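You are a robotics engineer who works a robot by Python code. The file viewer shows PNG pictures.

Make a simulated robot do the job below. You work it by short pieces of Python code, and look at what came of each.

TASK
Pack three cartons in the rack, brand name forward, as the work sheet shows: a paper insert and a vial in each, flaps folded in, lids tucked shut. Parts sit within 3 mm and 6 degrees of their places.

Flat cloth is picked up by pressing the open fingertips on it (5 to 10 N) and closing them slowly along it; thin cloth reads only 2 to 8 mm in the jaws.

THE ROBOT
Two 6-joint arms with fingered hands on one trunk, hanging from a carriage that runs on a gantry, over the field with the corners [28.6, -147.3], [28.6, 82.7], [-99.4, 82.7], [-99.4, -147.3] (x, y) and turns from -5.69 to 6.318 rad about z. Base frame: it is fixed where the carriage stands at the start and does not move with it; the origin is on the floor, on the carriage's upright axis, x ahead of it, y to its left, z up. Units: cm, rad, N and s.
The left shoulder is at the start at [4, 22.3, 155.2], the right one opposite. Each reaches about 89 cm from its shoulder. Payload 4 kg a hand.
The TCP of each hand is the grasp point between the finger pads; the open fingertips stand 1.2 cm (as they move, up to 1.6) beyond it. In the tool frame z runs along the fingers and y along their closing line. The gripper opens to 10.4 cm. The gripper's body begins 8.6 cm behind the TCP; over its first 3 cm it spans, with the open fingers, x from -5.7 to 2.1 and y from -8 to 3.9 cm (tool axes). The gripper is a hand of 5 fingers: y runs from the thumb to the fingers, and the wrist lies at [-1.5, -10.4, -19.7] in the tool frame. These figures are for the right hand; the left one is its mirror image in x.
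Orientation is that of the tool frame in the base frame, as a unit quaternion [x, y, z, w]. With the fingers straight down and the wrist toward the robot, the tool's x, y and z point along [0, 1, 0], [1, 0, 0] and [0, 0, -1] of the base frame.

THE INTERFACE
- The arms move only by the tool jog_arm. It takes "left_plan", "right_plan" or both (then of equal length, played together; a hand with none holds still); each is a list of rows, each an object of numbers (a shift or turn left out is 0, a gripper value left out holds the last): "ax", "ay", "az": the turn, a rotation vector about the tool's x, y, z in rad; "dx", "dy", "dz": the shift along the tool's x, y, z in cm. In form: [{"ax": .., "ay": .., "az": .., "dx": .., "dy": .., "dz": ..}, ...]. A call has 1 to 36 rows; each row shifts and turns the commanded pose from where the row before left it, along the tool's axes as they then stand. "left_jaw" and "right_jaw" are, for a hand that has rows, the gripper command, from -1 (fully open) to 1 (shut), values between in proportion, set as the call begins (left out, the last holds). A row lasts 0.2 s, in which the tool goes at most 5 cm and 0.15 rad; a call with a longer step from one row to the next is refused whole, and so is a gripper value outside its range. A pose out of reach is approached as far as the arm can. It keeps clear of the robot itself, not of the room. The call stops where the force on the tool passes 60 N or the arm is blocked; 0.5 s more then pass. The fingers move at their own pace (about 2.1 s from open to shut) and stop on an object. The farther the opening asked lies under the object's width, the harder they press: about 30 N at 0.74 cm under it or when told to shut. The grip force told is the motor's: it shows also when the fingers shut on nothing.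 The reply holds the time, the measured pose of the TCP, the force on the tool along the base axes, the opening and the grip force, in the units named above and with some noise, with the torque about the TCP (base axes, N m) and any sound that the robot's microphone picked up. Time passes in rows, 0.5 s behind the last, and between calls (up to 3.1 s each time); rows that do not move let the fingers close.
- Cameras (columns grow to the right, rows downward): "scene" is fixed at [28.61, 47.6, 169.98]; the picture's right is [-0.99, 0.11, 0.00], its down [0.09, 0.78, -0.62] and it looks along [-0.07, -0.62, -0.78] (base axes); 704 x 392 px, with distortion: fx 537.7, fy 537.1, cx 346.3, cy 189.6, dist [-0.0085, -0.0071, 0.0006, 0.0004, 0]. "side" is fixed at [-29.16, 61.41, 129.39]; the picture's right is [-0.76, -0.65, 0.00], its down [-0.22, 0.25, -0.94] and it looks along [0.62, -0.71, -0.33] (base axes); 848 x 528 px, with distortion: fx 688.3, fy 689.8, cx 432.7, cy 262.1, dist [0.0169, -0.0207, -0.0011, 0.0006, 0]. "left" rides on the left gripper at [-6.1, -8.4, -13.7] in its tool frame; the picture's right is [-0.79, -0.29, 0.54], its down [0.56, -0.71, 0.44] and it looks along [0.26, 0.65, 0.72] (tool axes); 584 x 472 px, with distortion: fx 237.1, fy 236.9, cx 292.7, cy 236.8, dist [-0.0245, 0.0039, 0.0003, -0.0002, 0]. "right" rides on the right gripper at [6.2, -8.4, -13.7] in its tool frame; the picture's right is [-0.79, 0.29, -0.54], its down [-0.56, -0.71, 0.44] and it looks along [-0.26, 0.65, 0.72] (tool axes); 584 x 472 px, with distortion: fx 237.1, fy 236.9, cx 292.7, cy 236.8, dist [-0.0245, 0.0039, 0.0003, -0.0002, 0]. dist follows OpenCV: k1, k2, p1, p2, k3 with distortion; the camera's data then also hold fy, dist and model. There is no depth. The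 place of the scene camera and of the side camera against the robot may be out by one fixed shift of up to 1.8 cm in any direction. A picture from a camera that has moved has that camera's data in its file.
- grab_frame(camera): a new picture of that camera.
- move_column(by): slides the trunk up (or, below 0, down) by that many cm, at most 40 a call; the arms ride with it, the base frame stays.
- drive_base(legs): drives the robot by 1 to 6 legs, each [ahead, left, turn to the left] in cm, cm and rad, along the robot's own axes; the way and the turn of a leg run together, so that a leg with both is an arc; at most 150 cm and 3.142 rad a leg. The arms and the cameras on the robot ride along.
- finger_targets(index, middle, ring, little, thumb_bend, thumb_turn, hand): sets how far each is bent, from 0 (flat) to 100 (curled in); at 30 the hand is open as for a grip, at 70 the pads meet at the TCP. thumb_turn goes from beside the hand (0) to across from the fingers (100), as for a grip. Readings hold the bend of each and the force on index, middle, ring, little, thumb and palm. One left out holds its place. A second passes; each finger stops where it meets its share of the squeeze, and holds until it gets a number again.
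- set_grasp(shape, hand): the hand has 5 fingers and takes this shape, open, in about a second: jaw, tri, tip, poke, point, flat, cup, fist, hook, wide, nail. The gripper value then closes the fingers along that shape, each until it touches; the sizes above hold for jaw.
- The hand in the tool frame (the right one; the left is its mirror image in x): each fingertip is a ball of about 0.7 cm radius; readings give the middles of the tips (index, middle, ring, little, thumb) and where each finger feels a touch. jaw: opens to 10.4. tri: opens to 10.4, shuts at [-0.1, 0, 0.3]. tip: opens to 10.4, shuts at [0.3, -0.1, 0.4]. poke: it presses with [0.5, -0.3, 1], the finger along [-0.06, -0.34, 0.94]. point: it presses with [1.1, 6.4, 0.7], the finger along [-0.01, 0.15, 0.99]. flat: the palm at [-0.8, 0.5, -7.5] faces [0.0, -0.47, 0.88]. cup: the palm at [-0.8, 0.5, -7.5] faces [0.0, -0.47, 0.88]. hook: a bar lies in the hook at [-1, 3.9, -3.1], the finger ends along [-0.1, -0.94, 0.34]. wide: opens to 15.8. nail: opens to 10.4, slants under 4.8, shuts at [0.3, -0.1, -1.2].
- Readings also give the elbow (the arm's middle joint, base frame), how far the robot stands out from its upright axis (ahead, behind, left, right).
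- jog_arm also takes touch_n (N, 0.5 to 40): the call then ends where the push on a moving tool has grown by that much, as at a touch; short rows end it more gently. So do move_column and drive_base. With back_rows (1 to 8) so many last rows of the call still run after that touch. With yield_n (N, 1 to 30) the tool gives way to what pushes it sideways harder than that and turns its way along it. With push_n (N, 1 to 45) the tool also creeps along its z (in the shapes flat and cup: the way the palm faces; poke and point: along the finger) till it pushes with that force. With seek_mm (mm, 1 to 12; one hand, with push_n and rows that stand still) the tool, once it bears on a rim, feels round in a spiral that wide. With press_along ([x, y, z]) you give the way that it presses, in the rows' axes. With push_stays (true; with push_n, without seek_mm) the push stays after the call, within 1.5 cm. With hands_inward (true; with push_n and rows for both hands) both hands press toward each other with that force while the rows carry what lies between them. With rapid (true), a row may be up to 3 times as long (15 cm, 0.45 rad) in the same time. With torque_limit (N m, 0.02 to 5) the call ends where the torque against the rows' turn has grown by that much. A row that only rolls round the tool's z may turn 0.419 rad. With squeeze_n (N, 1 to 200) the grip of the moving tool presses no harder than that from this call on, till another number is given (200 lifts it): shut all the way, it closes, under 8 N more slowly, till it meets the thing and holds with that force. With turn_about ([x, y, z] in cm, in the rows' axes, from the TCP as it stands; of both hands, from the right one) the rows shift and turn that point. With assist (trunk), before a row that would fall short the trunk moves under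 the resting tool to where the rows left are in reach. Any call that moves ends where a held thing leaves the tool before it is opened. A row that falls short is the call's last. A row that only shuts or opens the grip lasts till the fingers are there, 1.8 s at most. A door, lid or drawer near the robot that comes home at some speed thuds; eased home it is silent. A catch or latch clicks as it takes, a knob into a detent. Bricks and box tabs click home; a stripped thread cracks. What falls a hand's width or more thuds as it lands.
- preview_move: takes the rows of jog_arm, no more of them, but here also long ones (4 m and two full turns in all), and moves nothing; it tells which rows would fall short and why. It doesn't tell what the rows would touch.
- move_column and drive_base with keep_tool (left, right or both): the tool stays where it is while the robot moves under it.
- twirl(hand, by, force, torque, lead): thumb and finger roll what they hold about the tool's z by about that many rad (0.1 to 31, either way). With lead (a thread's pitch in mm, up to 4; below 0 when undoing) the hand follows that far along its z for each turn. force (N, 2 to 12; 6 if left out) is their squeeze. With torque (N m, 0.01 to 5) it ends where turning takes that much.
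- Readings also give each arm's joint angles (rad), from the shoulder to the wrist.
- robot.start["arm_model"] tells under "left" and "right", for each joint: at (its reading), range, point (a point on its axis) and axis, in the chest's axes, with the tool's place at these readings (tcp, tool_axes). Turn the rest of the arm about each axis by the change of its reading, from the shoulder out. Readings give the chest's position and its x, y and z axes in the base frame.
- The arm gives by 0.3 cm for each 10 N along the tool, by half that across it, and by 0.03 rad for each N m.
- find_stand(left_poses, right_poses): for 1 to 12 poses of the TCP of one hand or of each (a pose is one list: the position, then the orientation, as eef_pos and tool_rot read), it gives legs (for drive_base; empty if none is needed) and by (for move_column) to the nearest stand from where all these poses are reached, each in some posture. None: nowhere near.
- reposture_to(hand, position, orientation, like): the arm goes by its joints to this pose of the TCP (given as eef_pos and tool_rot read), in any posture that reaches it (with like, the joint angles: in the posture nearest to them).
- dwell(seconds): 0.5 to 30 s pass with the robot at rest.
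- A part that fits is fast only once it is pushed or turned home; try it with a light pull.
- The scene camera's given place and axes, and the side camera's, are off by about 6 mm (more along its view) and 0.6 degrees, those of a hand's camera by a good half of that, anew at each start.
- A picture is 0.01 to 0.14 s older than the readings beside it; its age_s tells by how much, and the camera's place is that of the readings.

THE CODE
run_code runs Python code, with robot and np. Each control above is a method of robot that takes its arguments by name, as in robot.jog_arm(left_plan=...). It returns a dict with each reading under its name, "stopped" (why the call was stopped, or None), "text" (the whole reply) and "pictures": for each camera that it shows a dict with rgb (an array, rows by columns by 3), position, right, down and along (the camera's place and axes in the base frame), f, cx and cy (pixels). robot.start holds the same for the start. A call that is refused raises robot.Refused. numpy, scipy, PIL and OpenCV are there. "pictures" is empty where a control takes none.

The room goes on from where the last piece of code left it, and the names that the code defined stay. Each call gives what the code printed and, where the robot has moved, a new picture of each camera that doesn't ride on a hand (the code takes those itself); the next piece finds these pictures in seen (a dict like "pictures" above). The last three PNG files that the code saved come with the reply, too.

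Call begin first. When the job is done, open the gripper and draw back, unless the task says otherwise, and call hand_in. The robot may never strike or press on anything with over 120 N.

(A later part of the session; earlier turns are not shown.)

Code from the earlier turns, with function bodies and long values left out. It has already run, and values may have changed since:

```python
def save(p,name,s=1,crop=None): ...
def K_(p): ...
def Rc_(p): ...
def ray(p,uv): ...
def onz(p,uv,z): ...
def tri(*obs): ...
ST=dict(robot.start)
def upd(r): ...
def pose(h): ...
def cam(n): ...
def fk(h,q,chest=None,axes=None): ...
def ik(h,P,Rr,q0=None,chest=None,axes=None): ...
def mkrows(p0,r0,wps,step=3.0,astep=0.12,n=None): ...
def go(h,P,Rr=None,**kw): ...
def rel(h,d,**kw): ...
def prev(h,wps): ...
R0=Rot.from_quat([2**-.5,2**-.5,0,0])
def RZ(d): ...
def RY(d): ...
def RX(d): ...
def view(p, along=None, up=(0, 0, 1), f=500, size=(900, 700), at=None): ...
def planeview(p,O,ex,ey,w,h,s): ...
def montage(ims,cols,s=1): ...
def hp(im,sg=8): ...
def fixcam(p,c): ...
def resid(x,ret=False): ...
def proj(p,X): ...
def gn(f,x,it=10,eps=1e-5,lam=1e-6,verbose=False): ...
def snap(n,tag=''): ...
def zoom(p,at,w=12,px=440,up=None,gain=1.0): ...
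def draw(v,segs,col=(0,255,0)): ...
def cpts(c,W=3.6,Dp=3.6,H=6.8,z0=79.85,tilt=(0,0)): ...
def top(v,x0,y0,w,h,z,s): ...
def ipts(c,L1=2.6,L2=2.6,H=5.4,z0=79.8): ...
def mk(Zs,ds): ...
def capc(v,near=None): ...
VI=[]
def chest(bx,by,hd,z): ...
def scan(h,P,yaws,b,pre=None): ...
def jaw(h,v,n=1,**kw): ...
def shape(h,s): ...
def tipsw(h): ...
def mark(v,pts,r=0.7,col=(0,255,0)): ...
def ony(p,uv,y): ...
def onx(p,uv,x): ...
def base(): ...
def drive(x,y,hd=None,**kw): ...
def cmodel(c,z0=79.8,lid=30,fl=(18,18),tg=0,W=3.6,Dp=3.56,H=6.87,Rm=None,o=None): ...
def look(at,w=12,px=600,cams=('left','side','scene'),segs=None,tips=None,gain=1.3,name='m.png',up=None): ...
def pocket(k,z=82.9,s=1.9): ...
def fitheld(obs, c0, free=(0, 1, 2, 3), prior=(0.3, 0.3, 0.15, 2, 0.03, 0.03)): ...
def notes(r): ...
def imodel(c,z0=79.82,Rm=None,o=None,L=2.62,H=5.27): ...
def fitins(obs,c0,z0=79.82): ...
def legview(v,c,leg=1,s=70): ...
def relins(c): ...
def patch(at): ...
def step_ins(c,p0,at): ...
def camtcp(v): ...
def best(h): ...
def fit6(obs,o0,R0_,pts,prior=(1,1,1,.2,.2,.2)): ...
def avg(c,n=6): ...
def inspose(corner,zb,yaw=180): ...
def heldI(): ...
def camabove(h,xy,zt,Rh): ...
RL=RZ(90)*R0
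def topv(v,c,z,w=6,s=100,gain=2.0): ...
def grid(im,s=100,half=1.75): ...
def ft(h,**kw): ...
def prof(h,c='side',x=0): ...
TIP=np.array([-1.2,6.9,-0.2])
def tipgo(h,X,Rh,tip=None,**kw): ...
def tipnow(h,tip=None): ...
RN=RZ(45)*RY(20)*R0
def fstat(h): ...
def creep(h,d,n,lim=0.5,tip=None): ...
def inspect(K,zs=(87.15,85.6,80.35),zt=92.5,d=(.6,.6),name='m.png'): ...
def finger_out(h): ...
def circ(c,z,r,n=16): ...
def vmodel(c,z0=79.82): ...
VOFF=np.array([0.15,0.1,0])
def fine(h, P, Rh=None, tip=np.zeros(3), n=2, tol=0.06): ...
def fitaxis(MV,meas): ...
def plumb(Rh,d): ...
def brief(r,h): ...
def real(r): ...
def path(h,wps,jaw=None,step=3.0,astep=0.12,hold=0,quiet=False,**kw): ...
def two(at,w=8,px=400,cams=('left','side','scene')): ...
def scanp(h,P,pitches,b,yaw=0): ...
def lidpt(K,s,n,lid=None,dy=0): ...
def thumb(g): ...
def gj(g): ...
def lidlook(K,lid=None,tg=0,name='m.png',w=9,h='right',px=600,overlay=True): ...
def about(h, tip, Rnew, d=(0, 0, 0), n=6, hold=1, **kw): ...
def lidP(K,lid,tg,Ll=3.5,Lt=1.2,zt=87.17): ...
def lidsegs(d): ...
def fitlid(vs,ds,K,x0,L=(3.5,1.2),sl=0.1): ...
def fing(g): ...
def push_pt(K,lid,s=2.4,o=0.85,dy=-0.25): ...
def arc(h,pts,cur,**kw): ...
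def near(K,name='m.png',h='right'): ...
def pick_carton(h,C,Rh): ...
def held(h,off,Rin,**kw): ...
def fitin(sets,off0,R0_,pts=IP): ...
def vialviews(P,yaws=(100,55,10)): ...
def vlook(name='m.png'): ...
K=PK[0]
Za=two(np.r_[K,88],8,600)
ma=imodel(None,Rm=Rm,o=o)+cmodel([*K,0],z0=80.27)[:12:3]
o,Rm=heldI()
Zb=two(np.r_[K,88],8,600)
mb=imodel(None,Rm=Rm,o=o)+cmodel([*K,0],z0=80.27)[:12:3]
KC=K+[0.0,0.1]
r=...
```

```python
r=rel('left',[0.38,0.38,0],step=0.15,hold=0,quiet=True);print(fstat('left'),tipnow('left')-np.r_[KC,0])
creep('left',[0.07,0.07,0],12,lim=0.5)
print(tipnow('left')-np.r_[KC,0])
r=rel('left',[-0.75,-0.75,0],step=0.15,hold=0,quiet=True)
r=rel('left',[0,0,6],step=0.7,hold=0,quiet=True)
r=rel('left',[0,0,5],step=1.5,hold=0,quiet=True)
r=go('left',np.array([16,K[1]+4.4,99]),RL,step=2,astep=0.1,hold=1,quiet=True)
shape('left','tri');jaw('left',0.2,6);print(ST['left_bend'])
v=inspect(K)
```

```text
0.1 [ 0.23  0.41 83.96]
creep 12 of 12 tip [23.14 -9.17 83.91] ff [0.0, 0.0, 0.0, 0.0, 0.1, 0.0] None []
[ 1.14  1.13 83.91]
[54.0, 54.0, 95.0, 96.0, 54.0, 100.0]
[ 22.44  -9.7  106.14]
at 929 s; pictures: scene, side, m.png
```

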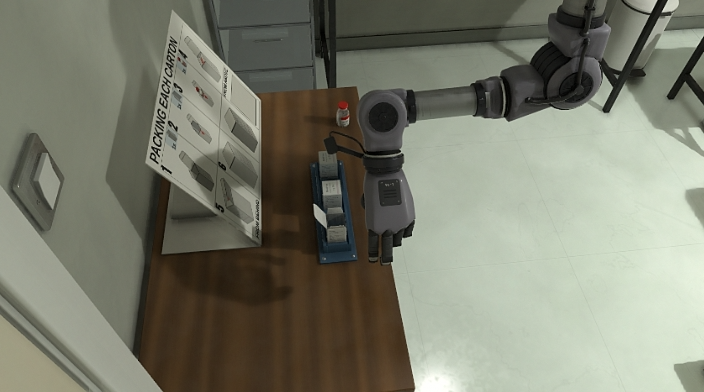

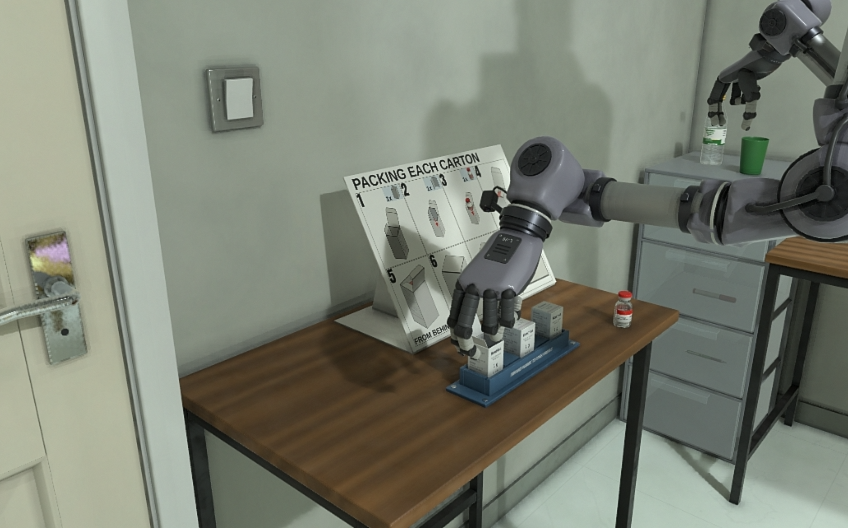

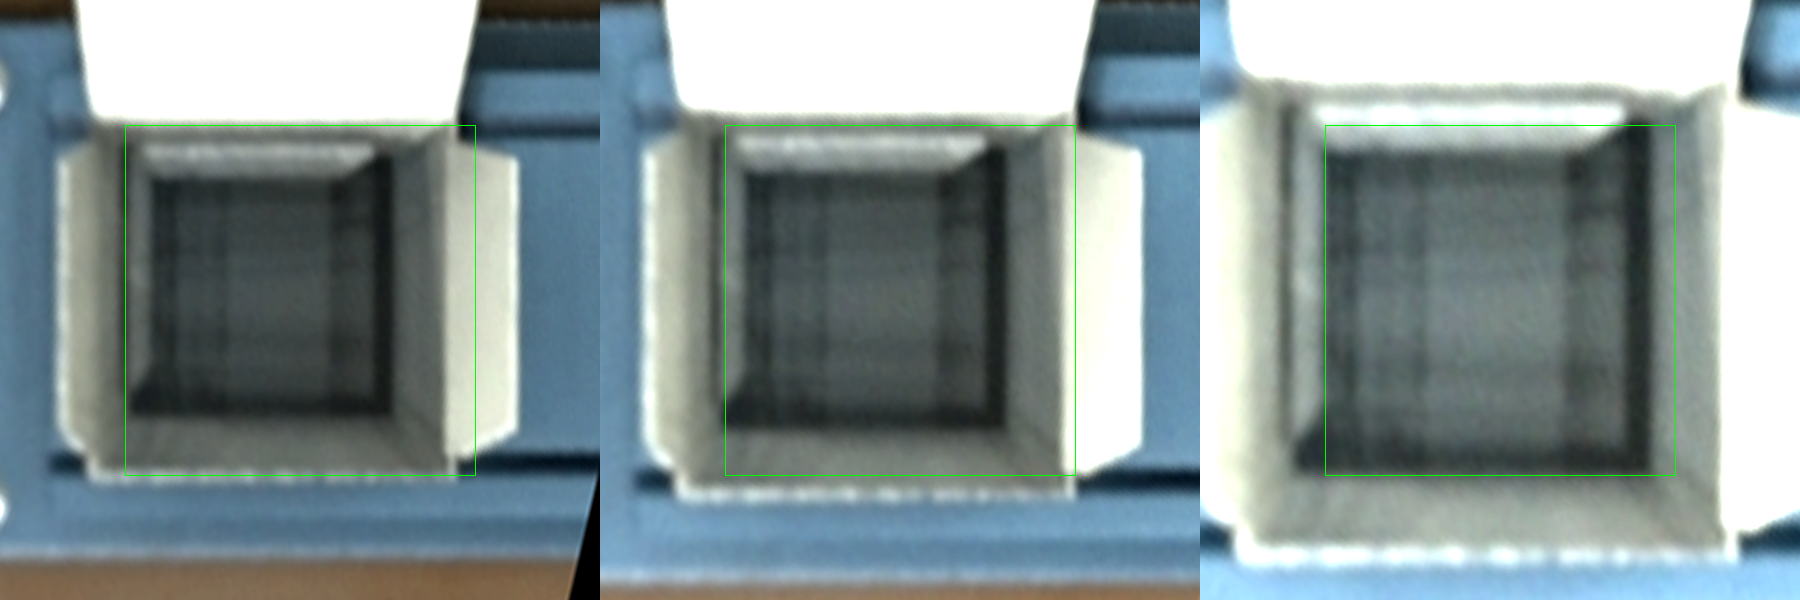

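```python
KC=K+[0.03,0.18]
r=go('left',np.array([20,K[1],99]),RL,step=2,hold=1,quiet=True)
V=np.array(VI[2][:2])
r=drive(-23,V[1]-36.5,0)
print(pose('left')[0],pose('right')[0],ST['stands out'])
PV=np.r_[V,89]-RL.apply(VOFF)
r=go('left',PV+[0,0,5],RL,step=1.5,hold=2,quiet=True)
Za=two(np.r_[V,83.5],9,600)
r=go('left',PV,RL,step=1,hold=2,quiet=True);print(fine('left',PV))
Zb=two(np.r_[V,83.5],9,600)
save(montage([draw(z,vmodel(V)) for z in Za+Zb],3),'m.png')
```

```text
base [-22.83 -79.64   0.15] None []
[ 17.   -42.67  99.03] [  12.32 -110.58  111.53] [47.8, 9.4, 43.2, 37.7]
[ 0.15 -0.07 -0.06]
at 937 s; pictures: scene, side, m.png
```

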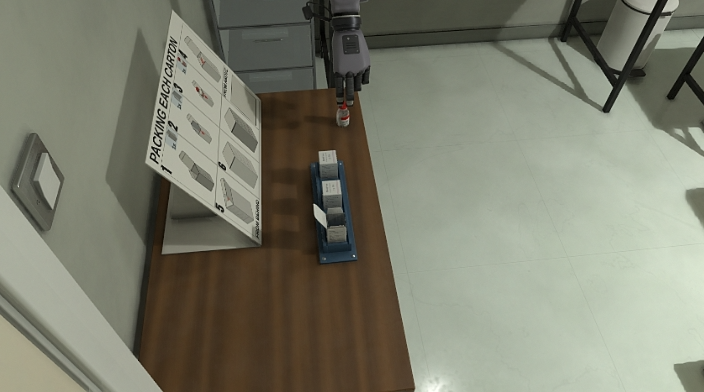

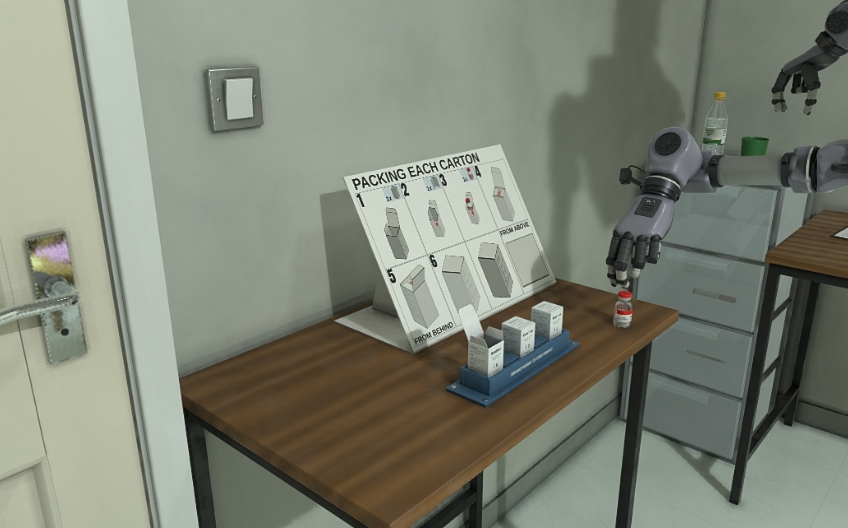

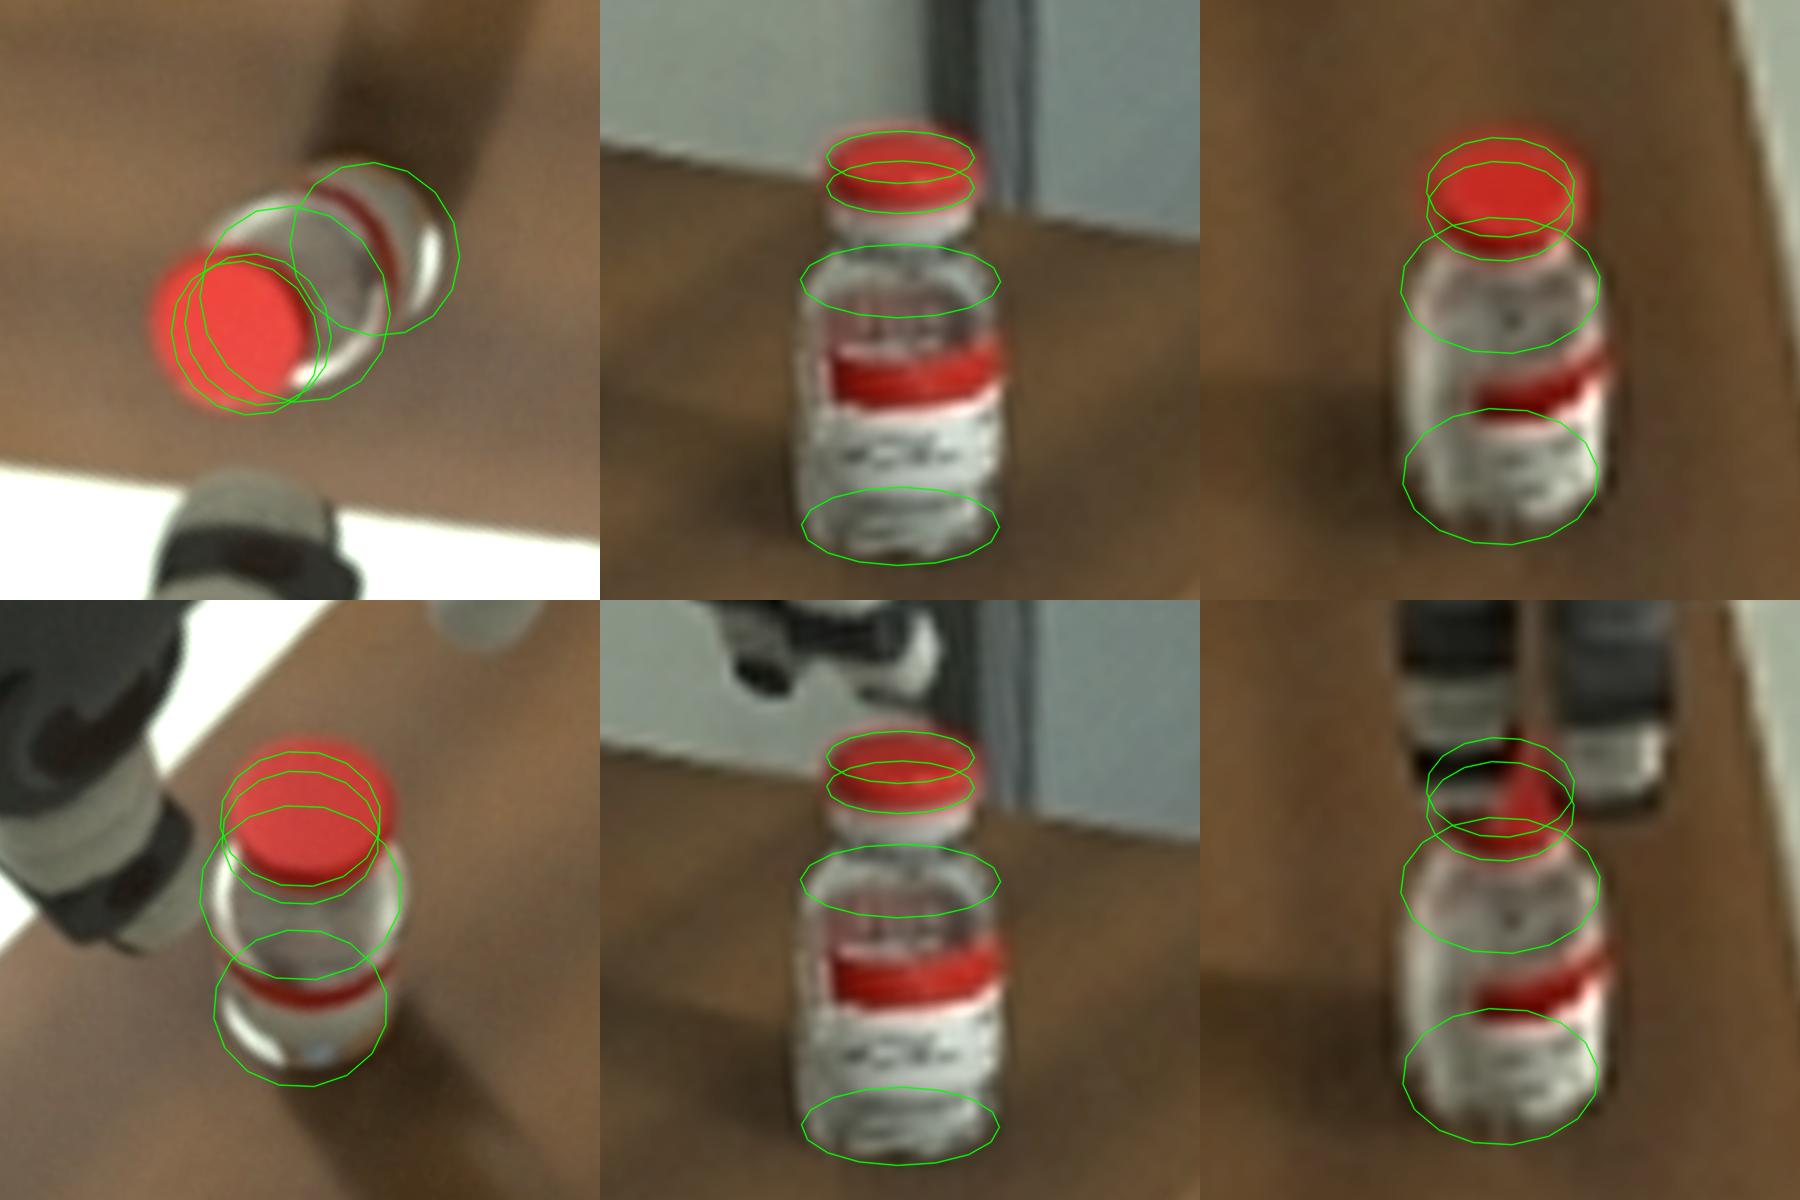

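```python
V=V+[-0.02,0.08]
PV=np.r_[V,85.8]-RL.apply(VOFF)
r=rel('left',[-0.02,0.08,-3.2],step=0.6,hold=1,touch_n=3);print(fine('left',PV))
jaw('left',0.44,3);print(ST['left_finger_gap'],ST['left_finger forces'])
r=jaw('left',1,6,squeeze_n=5);brief(r,'left')
if ST['left_finger_gap']>1.2:
    r=rel('left',[0,0,3],step=0.6,hold=1,quiet=True)
    r=rel('left',[0,0,12],step=1.5,hold=1)
    r=drive(-20,K[1]-37,0)
    MV=vialviews(np.array([15,-8,96.]));print(ST['left_finger forces'],ST['left_touch'])
```

```text
left pos [ 17.12 -43.46  85.7 ] F [0.5, 0.0, -0.3] gap 4.15 ff [0.0, 0.0, 0.0, 0.0, 0.0, 0.0]   
[ 0.04 -0.07  0.07]
2.96 [0.0, 0.1, 0.0, 0.0, 0.0, 0.1]
left pos [ 17.21 -43.48  85.86] F [0.1, -0.02, 0.17] gap 1.34 ff [2.5, 2.3, 0.0, 0.0, 4.9, 0.1]   [[-0.26, 0.92, 0.25], [0.76, 1.0, 0.31], None, None, [0.21, -1.03, 0.24]]
left pos [ 17.28 -43.48 100.94] F [-0.8, 0.3, 0.2] gap 1.34 ff [2.4, 2.5, 0.1, 0.1, 4.7, 0.0]   [[-0.45, 0.92, 0.31], [0.79, 0.96, 0.3], None, None, [0.13, -1.12, 0.36]]
base [-19.95 -46.94   0.02] None ['left_touch: [[-0.4, 0.82, 0.3], [0.74, 0.93, 0.34], -, -, [0.2, -1.12, 0.3]]']
[2.3, 2.8, 0.0, 0.0, 4.6, 0.0] [[-0.22, 0.99, 0.3], [0.81, 1.01, 0.22], None, None, [0.18, -1.15, 0.3]]
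at 955 s; pictures: scene, side, m.png
```

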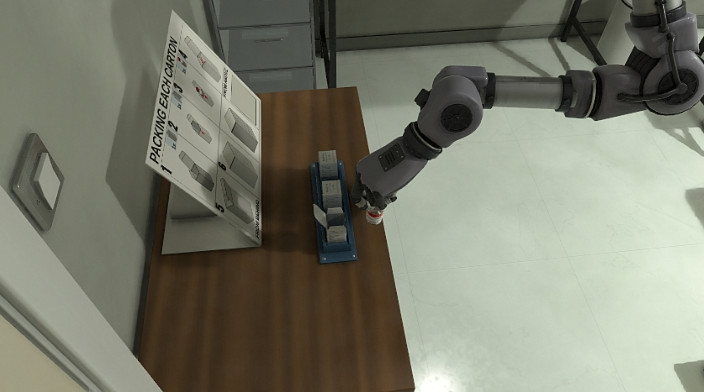

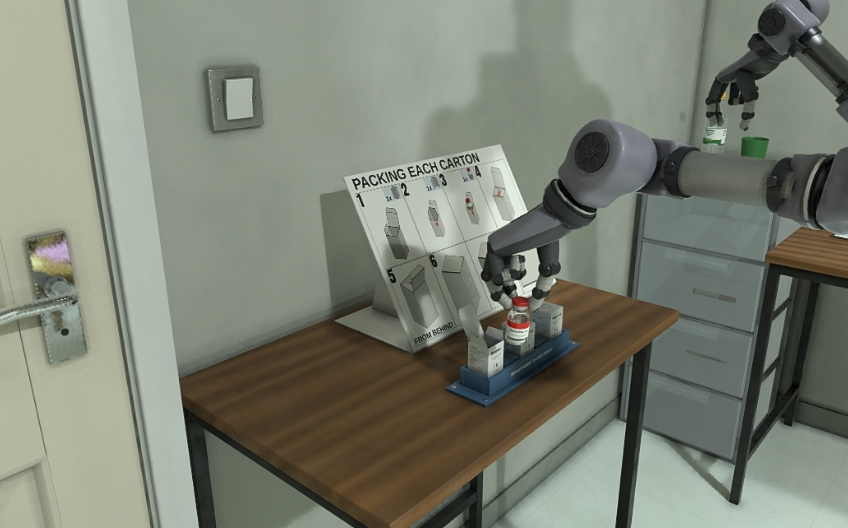

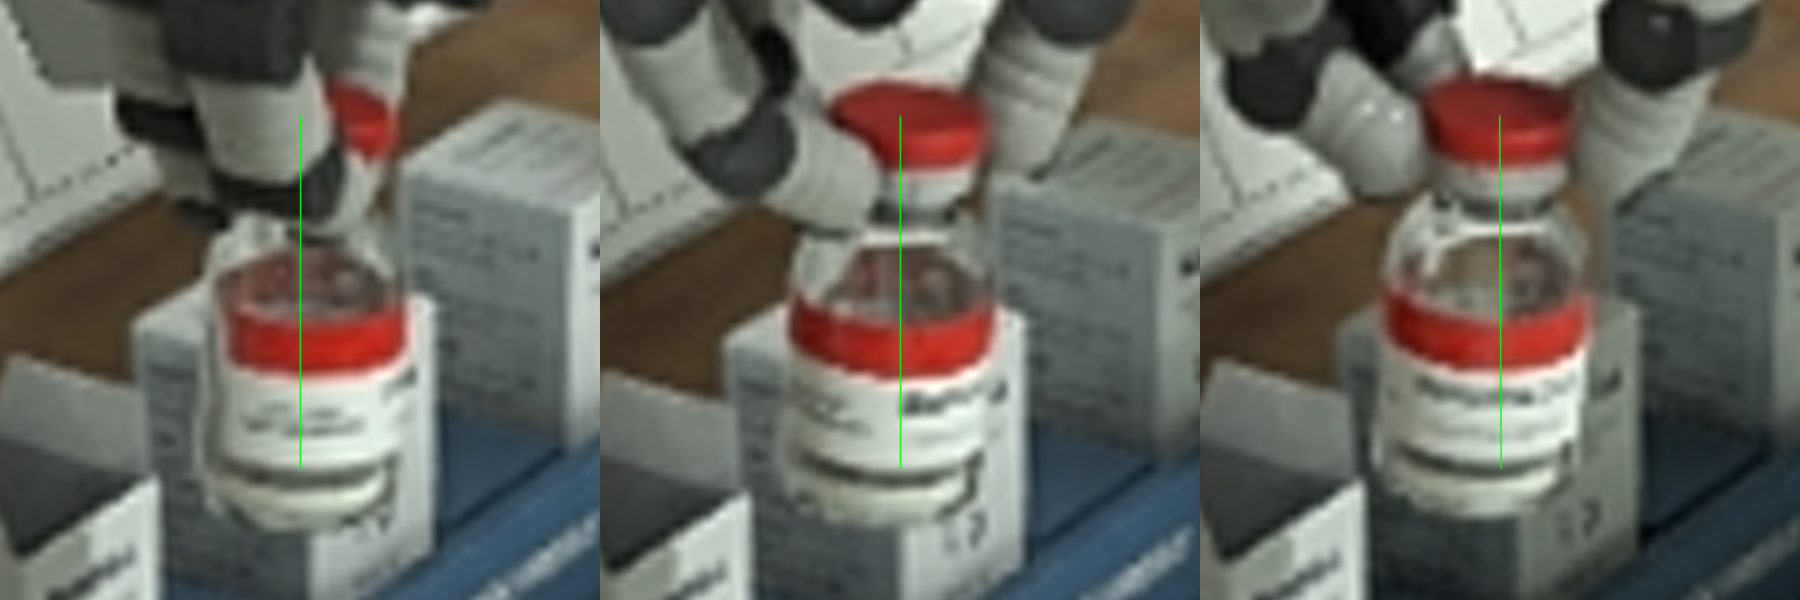

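```python
c,d=fitaxis(MV,[[(318,120),(304,325),(297.5,450)],[(311,115),(292.5,325),(281.5,450)],[(298.5,110),(287,315),(275,440)]])
VB=c+d*5.7;RV=plumb(RL,d);print(VB,(RV*R0.inv()).as_euler('ZYX',degrees=True))
AIM=KC+[-0.13,-0.15]
r=tipgo('left',np.r_[AIM-[4,0],91.5],RV,tip=VB,step=2,astep=0.1,hold=0,quiet=True)
r=tipgo('left',np.r_[AIM,90.5],RV,tip=VB,step=1,hold=0,quiet=True)
r=tipgo('left',np.r_[AIM,89.1],RV,tip=VB,step=1,hold=2,quiet=True);print(fine('left',np.r_[AIM,89.1],tip=VB))
vs=vlook()
```

```text
[ 0.26 -0.07 -0.02  0.08] [-1.25  4.65] 1.0996967986029413
[0.13 0.39 5.83] [90.05  4.64  1.25]
[ 0.05  0.1  -0.08]
bottom [-0.15 -0.14 89.04]
at 961 s; pictures: scene, side, m.png, m2.png
```

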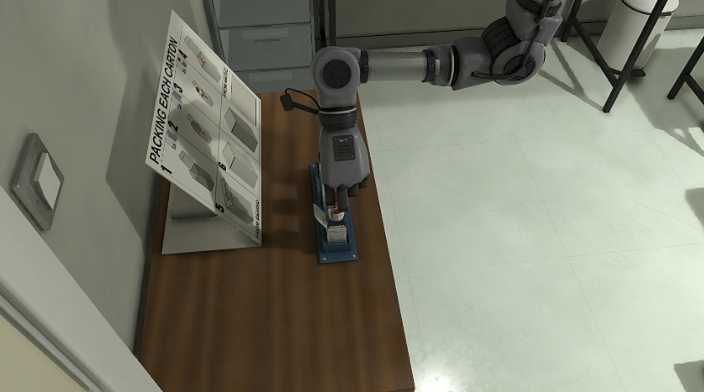

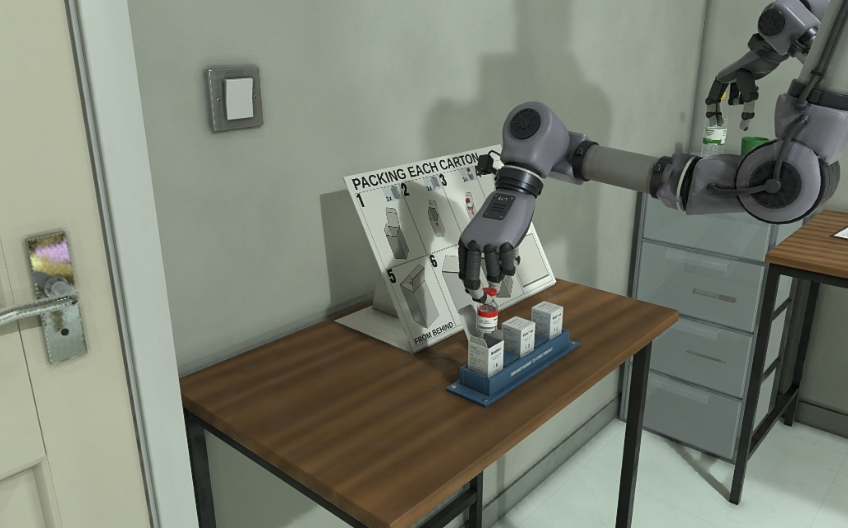

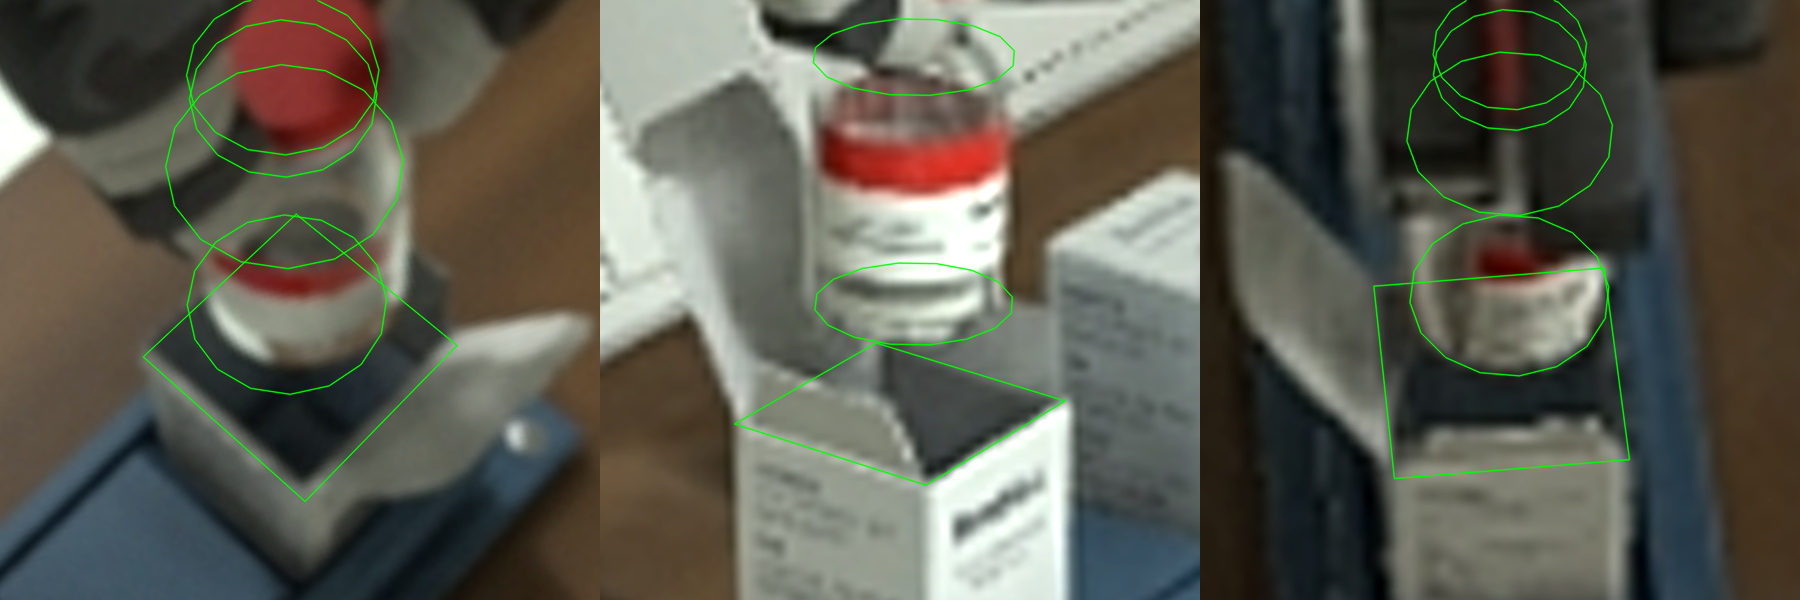

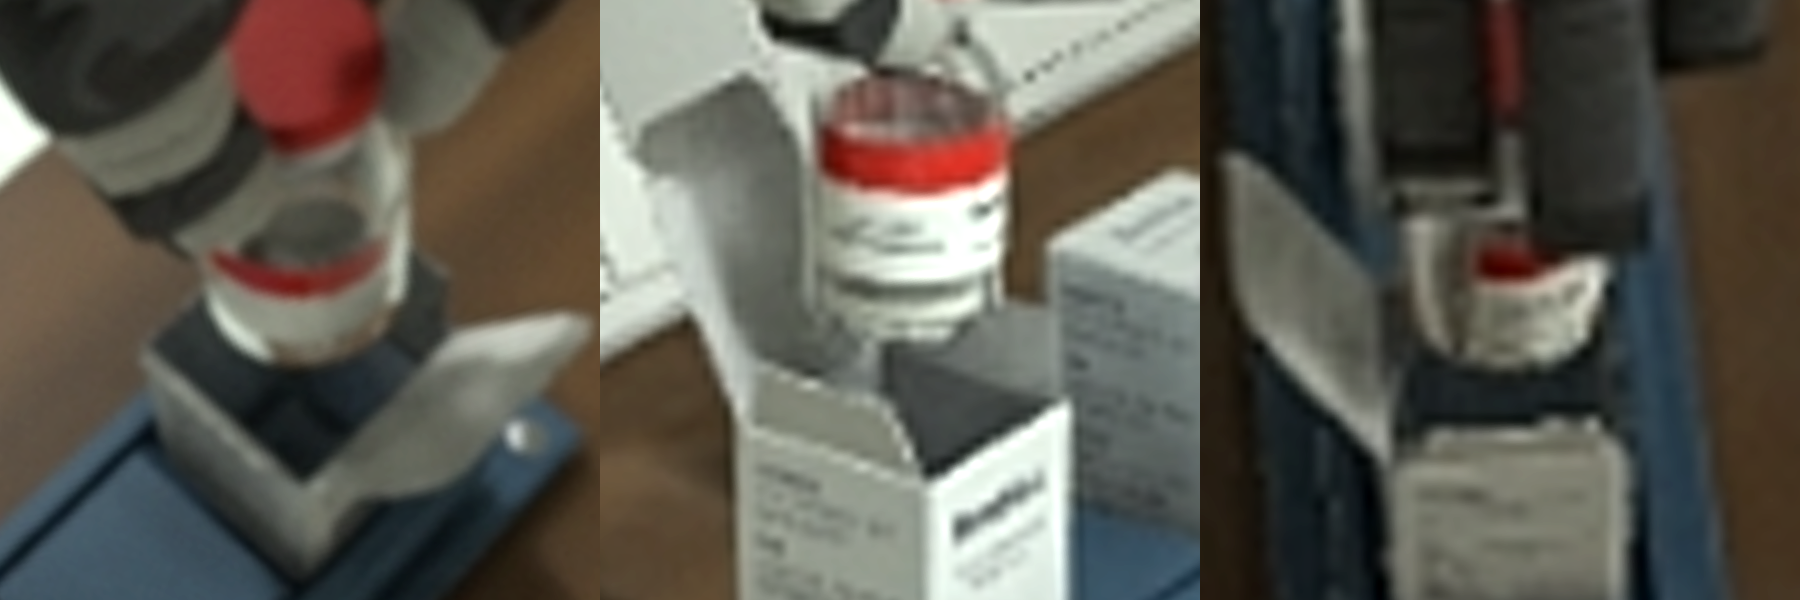

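```python
r=rel('left',[-0.04,-0.16,0],step=0.3,hold=0,quiet=True)
r=rel('left',[0,0,-2.6],step=0.3,hold=1,touch_n=2.0)
vs=vlook()
```

```text
left pos [ 22.24 -10.32  92.16] F [0.6, -0.4, -0.9] gap 1.53 ff [2.3, 2.3, 0.1, 0.0, 4.2, 0.1]   [[-0.3, 0.9, 0.33], [0.97, 1.01, 0.09], None, None, [0.19, -1.04, 0.16]]
bottom [-0.16 -0.27 86.34]
at 963 s; pictures: scene, side, m.png, m2.png
```

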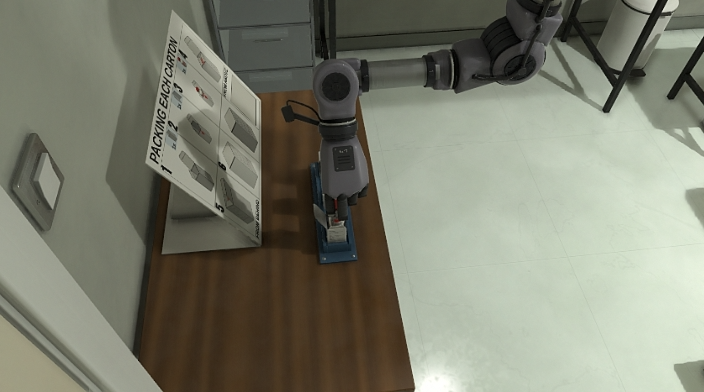

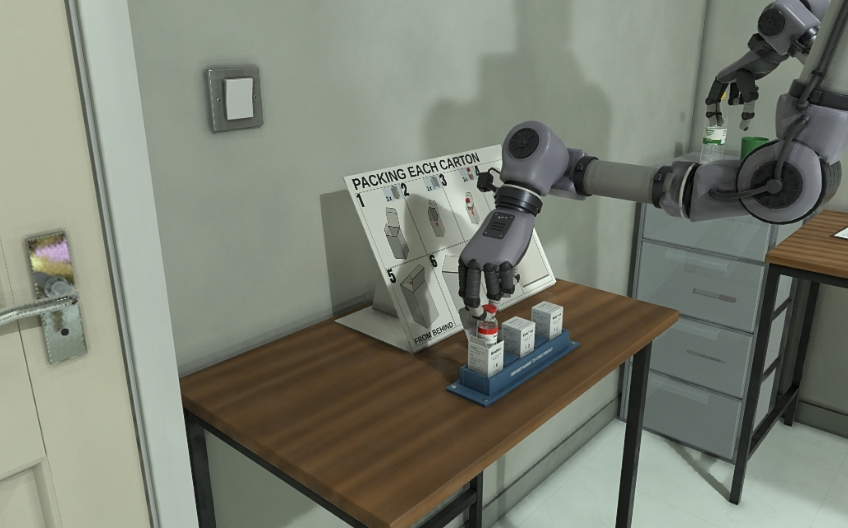

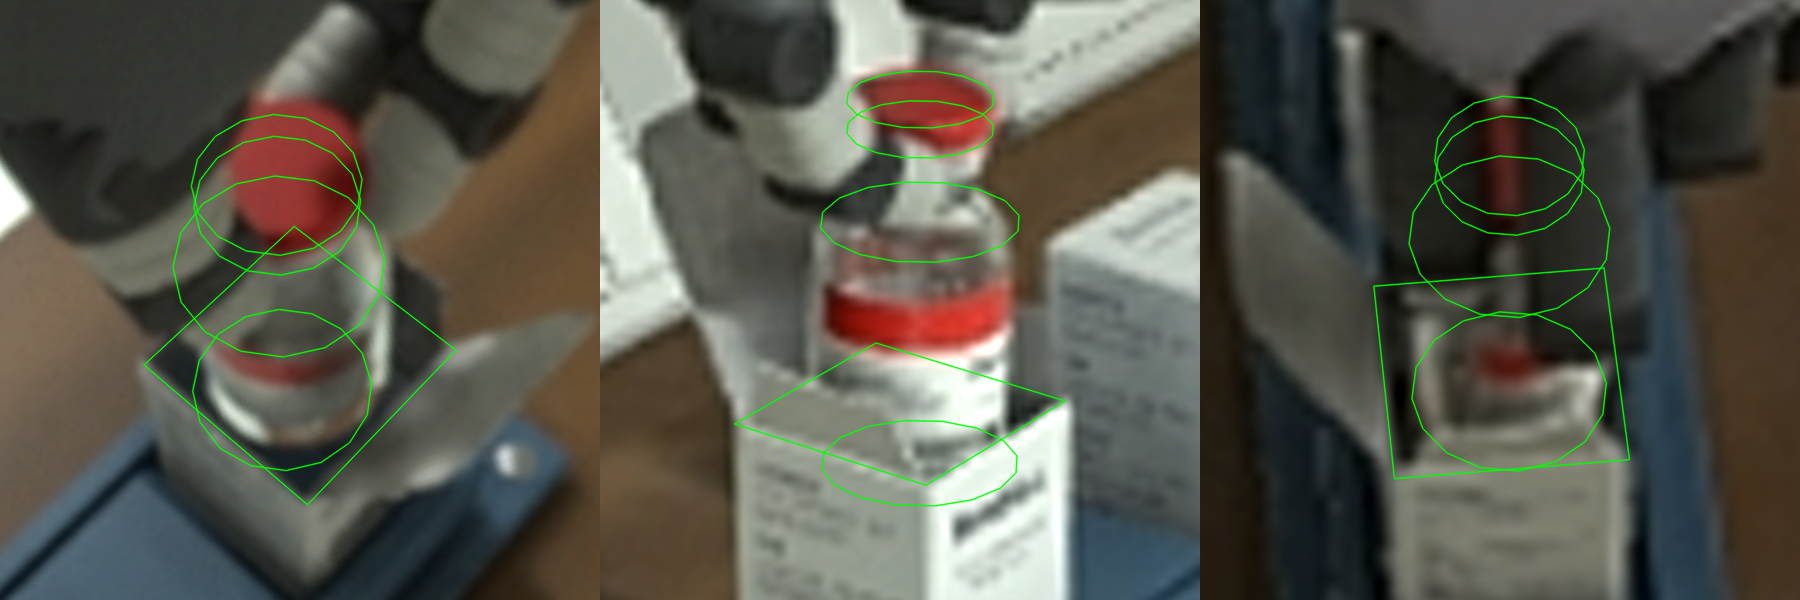

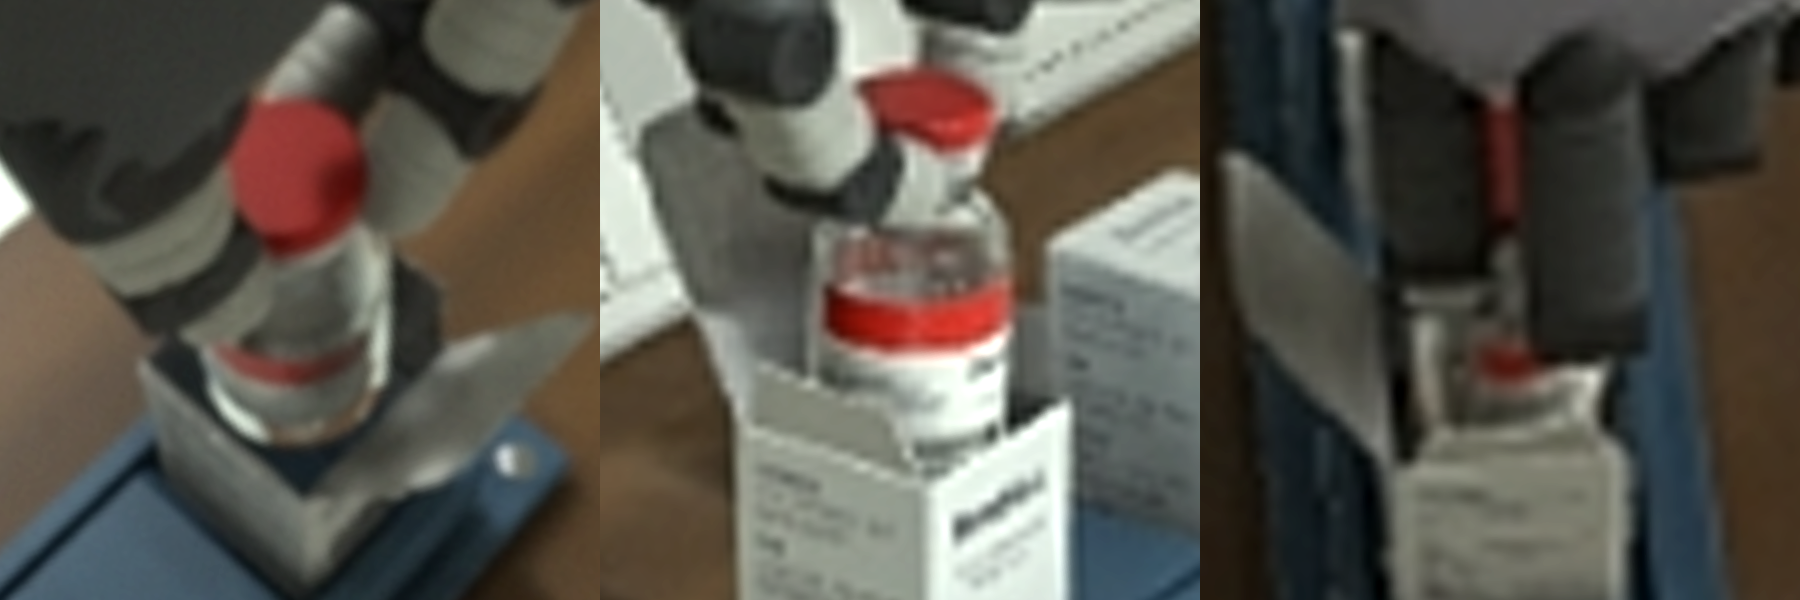

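```python
r=rel('left',[-0.06,-0.1,-0.1],step=0.3,hold=0,quiet=True)
r=rel('left',[0,0,-1.4],step=0.2,hold=1,touch_n=2.0)
if not r['stopped']: r=rel('left',[0,0,-1.0],step=0.2,hold=1,touch_n=2.0)
vs=vlook()
```

```text
left pos [ 22.1  -10.3   90.52] F [-0.1, 0.6, 0.8] gap 1.53 ff [2.4, 2.3, 0.1, 0.1, 4.2, 0.1]   [[-0.24, 0.86, 0.31], [0.88, 1.0, 0.13], None, None, [0.26, -1.2, 0.17]]
left pos [ 22.16 -10.3   89.77] F [0.3, -0.6, -0.3] gap 1.45 ff [1.8, 2.8, 0.1, 0.1, 4.4, 0.0]   [[-0.31, 0.94, 0.29], [0.99, 1.09, 0.18], None, None, [0.18, -0.97, 0.17]]
bottom [-0.17 -0.18 83.89]
at 967 s; pictures: scene, side, m.png, m2.png
```

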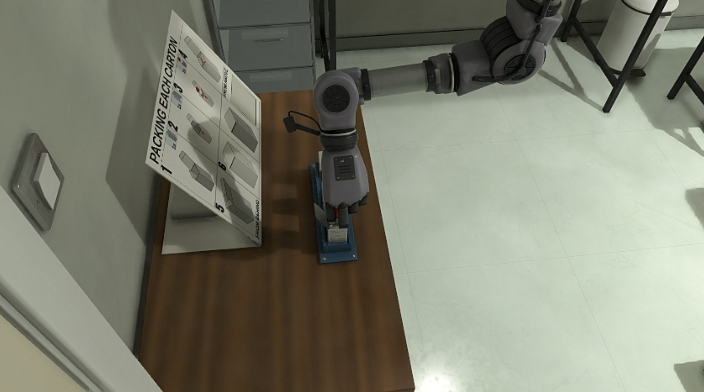

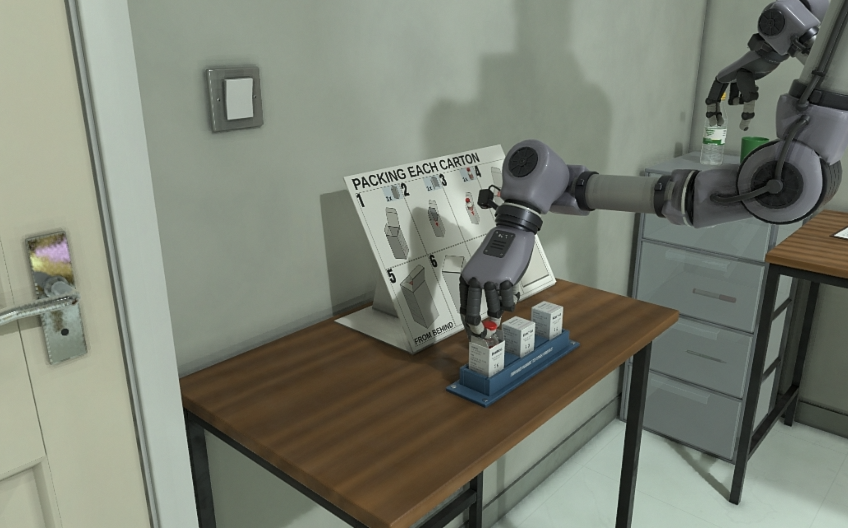

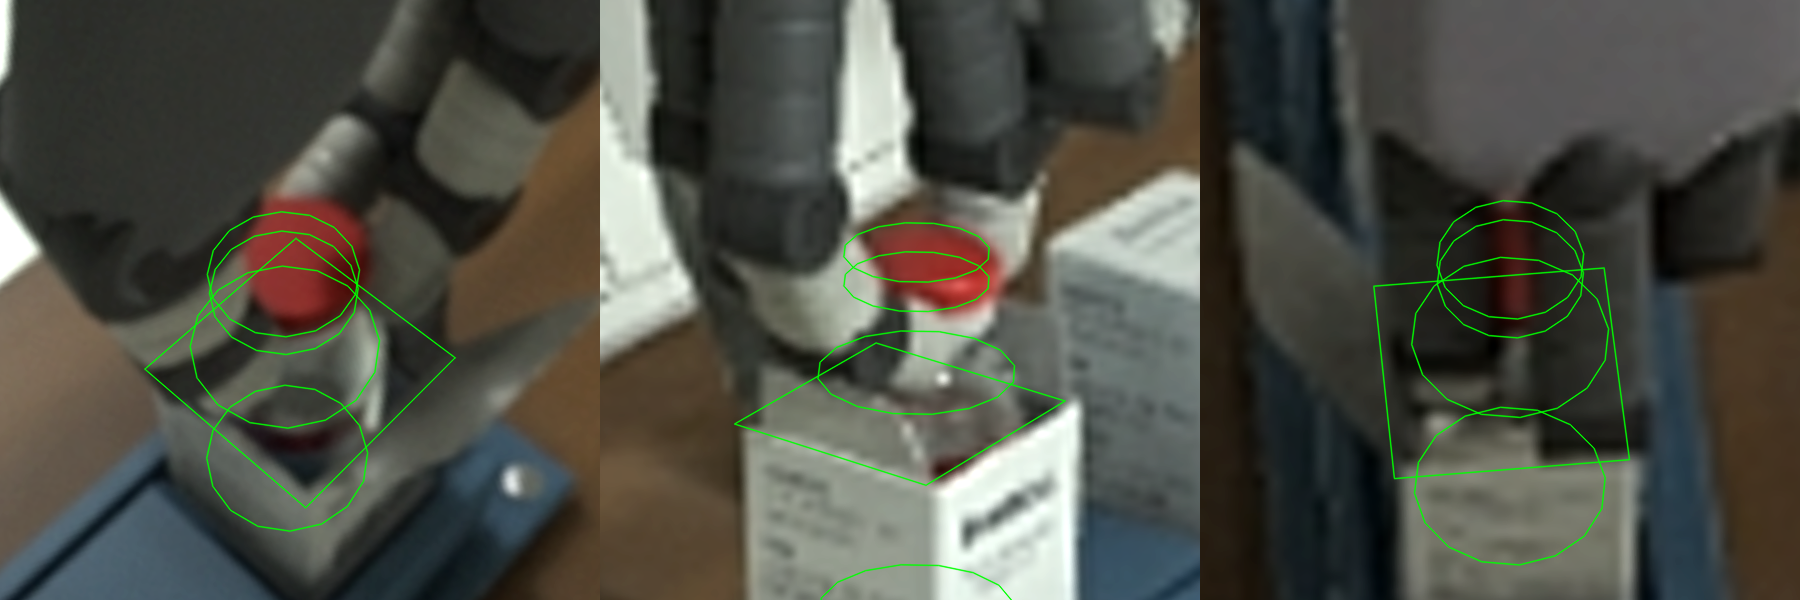

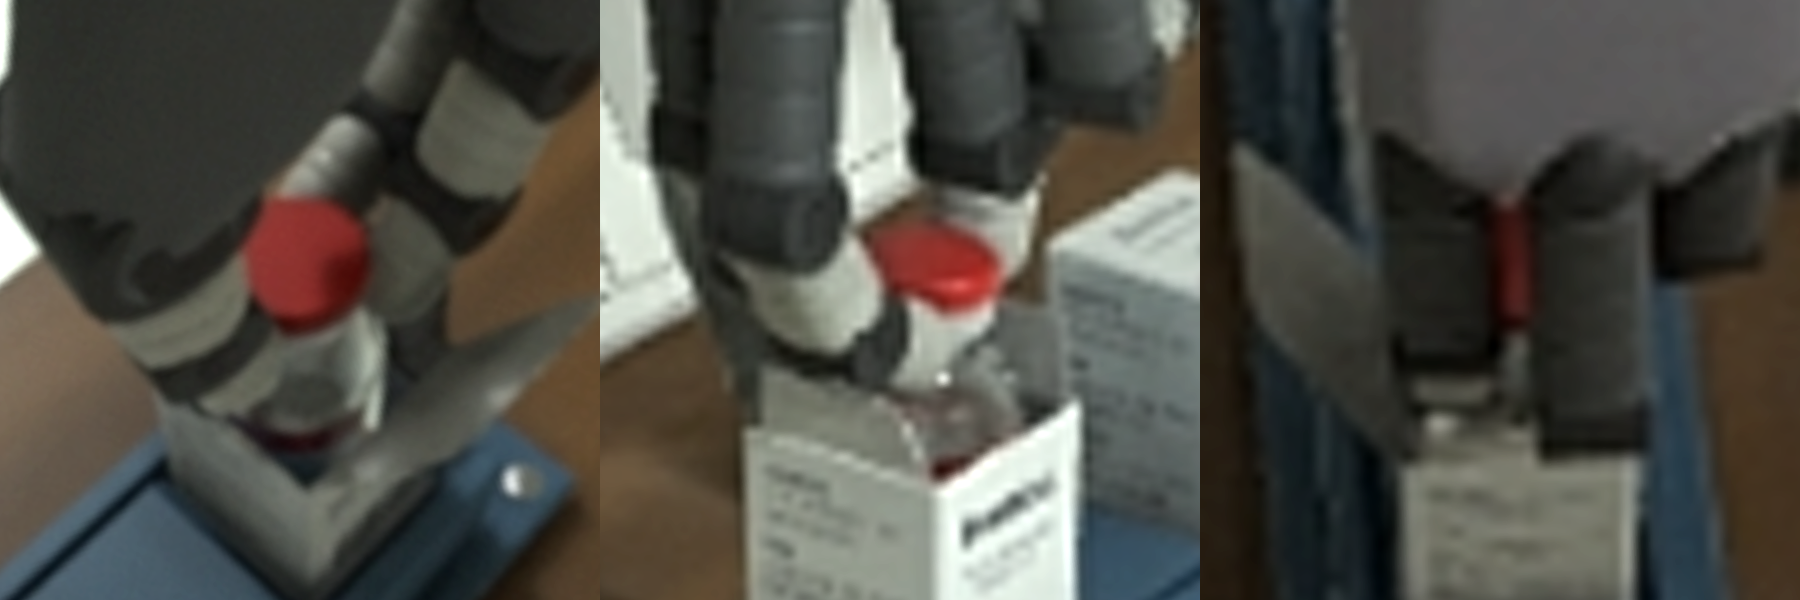

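```python
r=rel('left',[0.12,0.03,0],step=0.2,hold=0,quiet=True)
r=jaw('left',0.5,5);brief(r,'left')
Za=two(np.r_[KC,88],8,600);save(montage(Za,3),'m2.png')
r=rel('left',[0,0,3],step=0.6,hold=1)
r=go('left',pose('left')[0]+[0,0,1],RL,step=1,hold=0,quiet=True)
v=inspect(K,zs=(87.15,86.3,85.6))
```

```text
left pos [ 22.25 -10.47  89.67] F [-0.19, 0.04, -0.01] gap 2.54 ff [0.0, 0.1, 0.0, 0.0, 0.0, 0.0]   
left pos [ 22.3  -10.25  92.75] F [0.3, 0.3, -0.1] gap 2.54 ff [0.1, 0.0, 0.0, 0.1, 0.0, 0.1]   
[ 22.5   -9.99 106.25]
at 974 s; pictures: scene, side, m2.png, m.png
```

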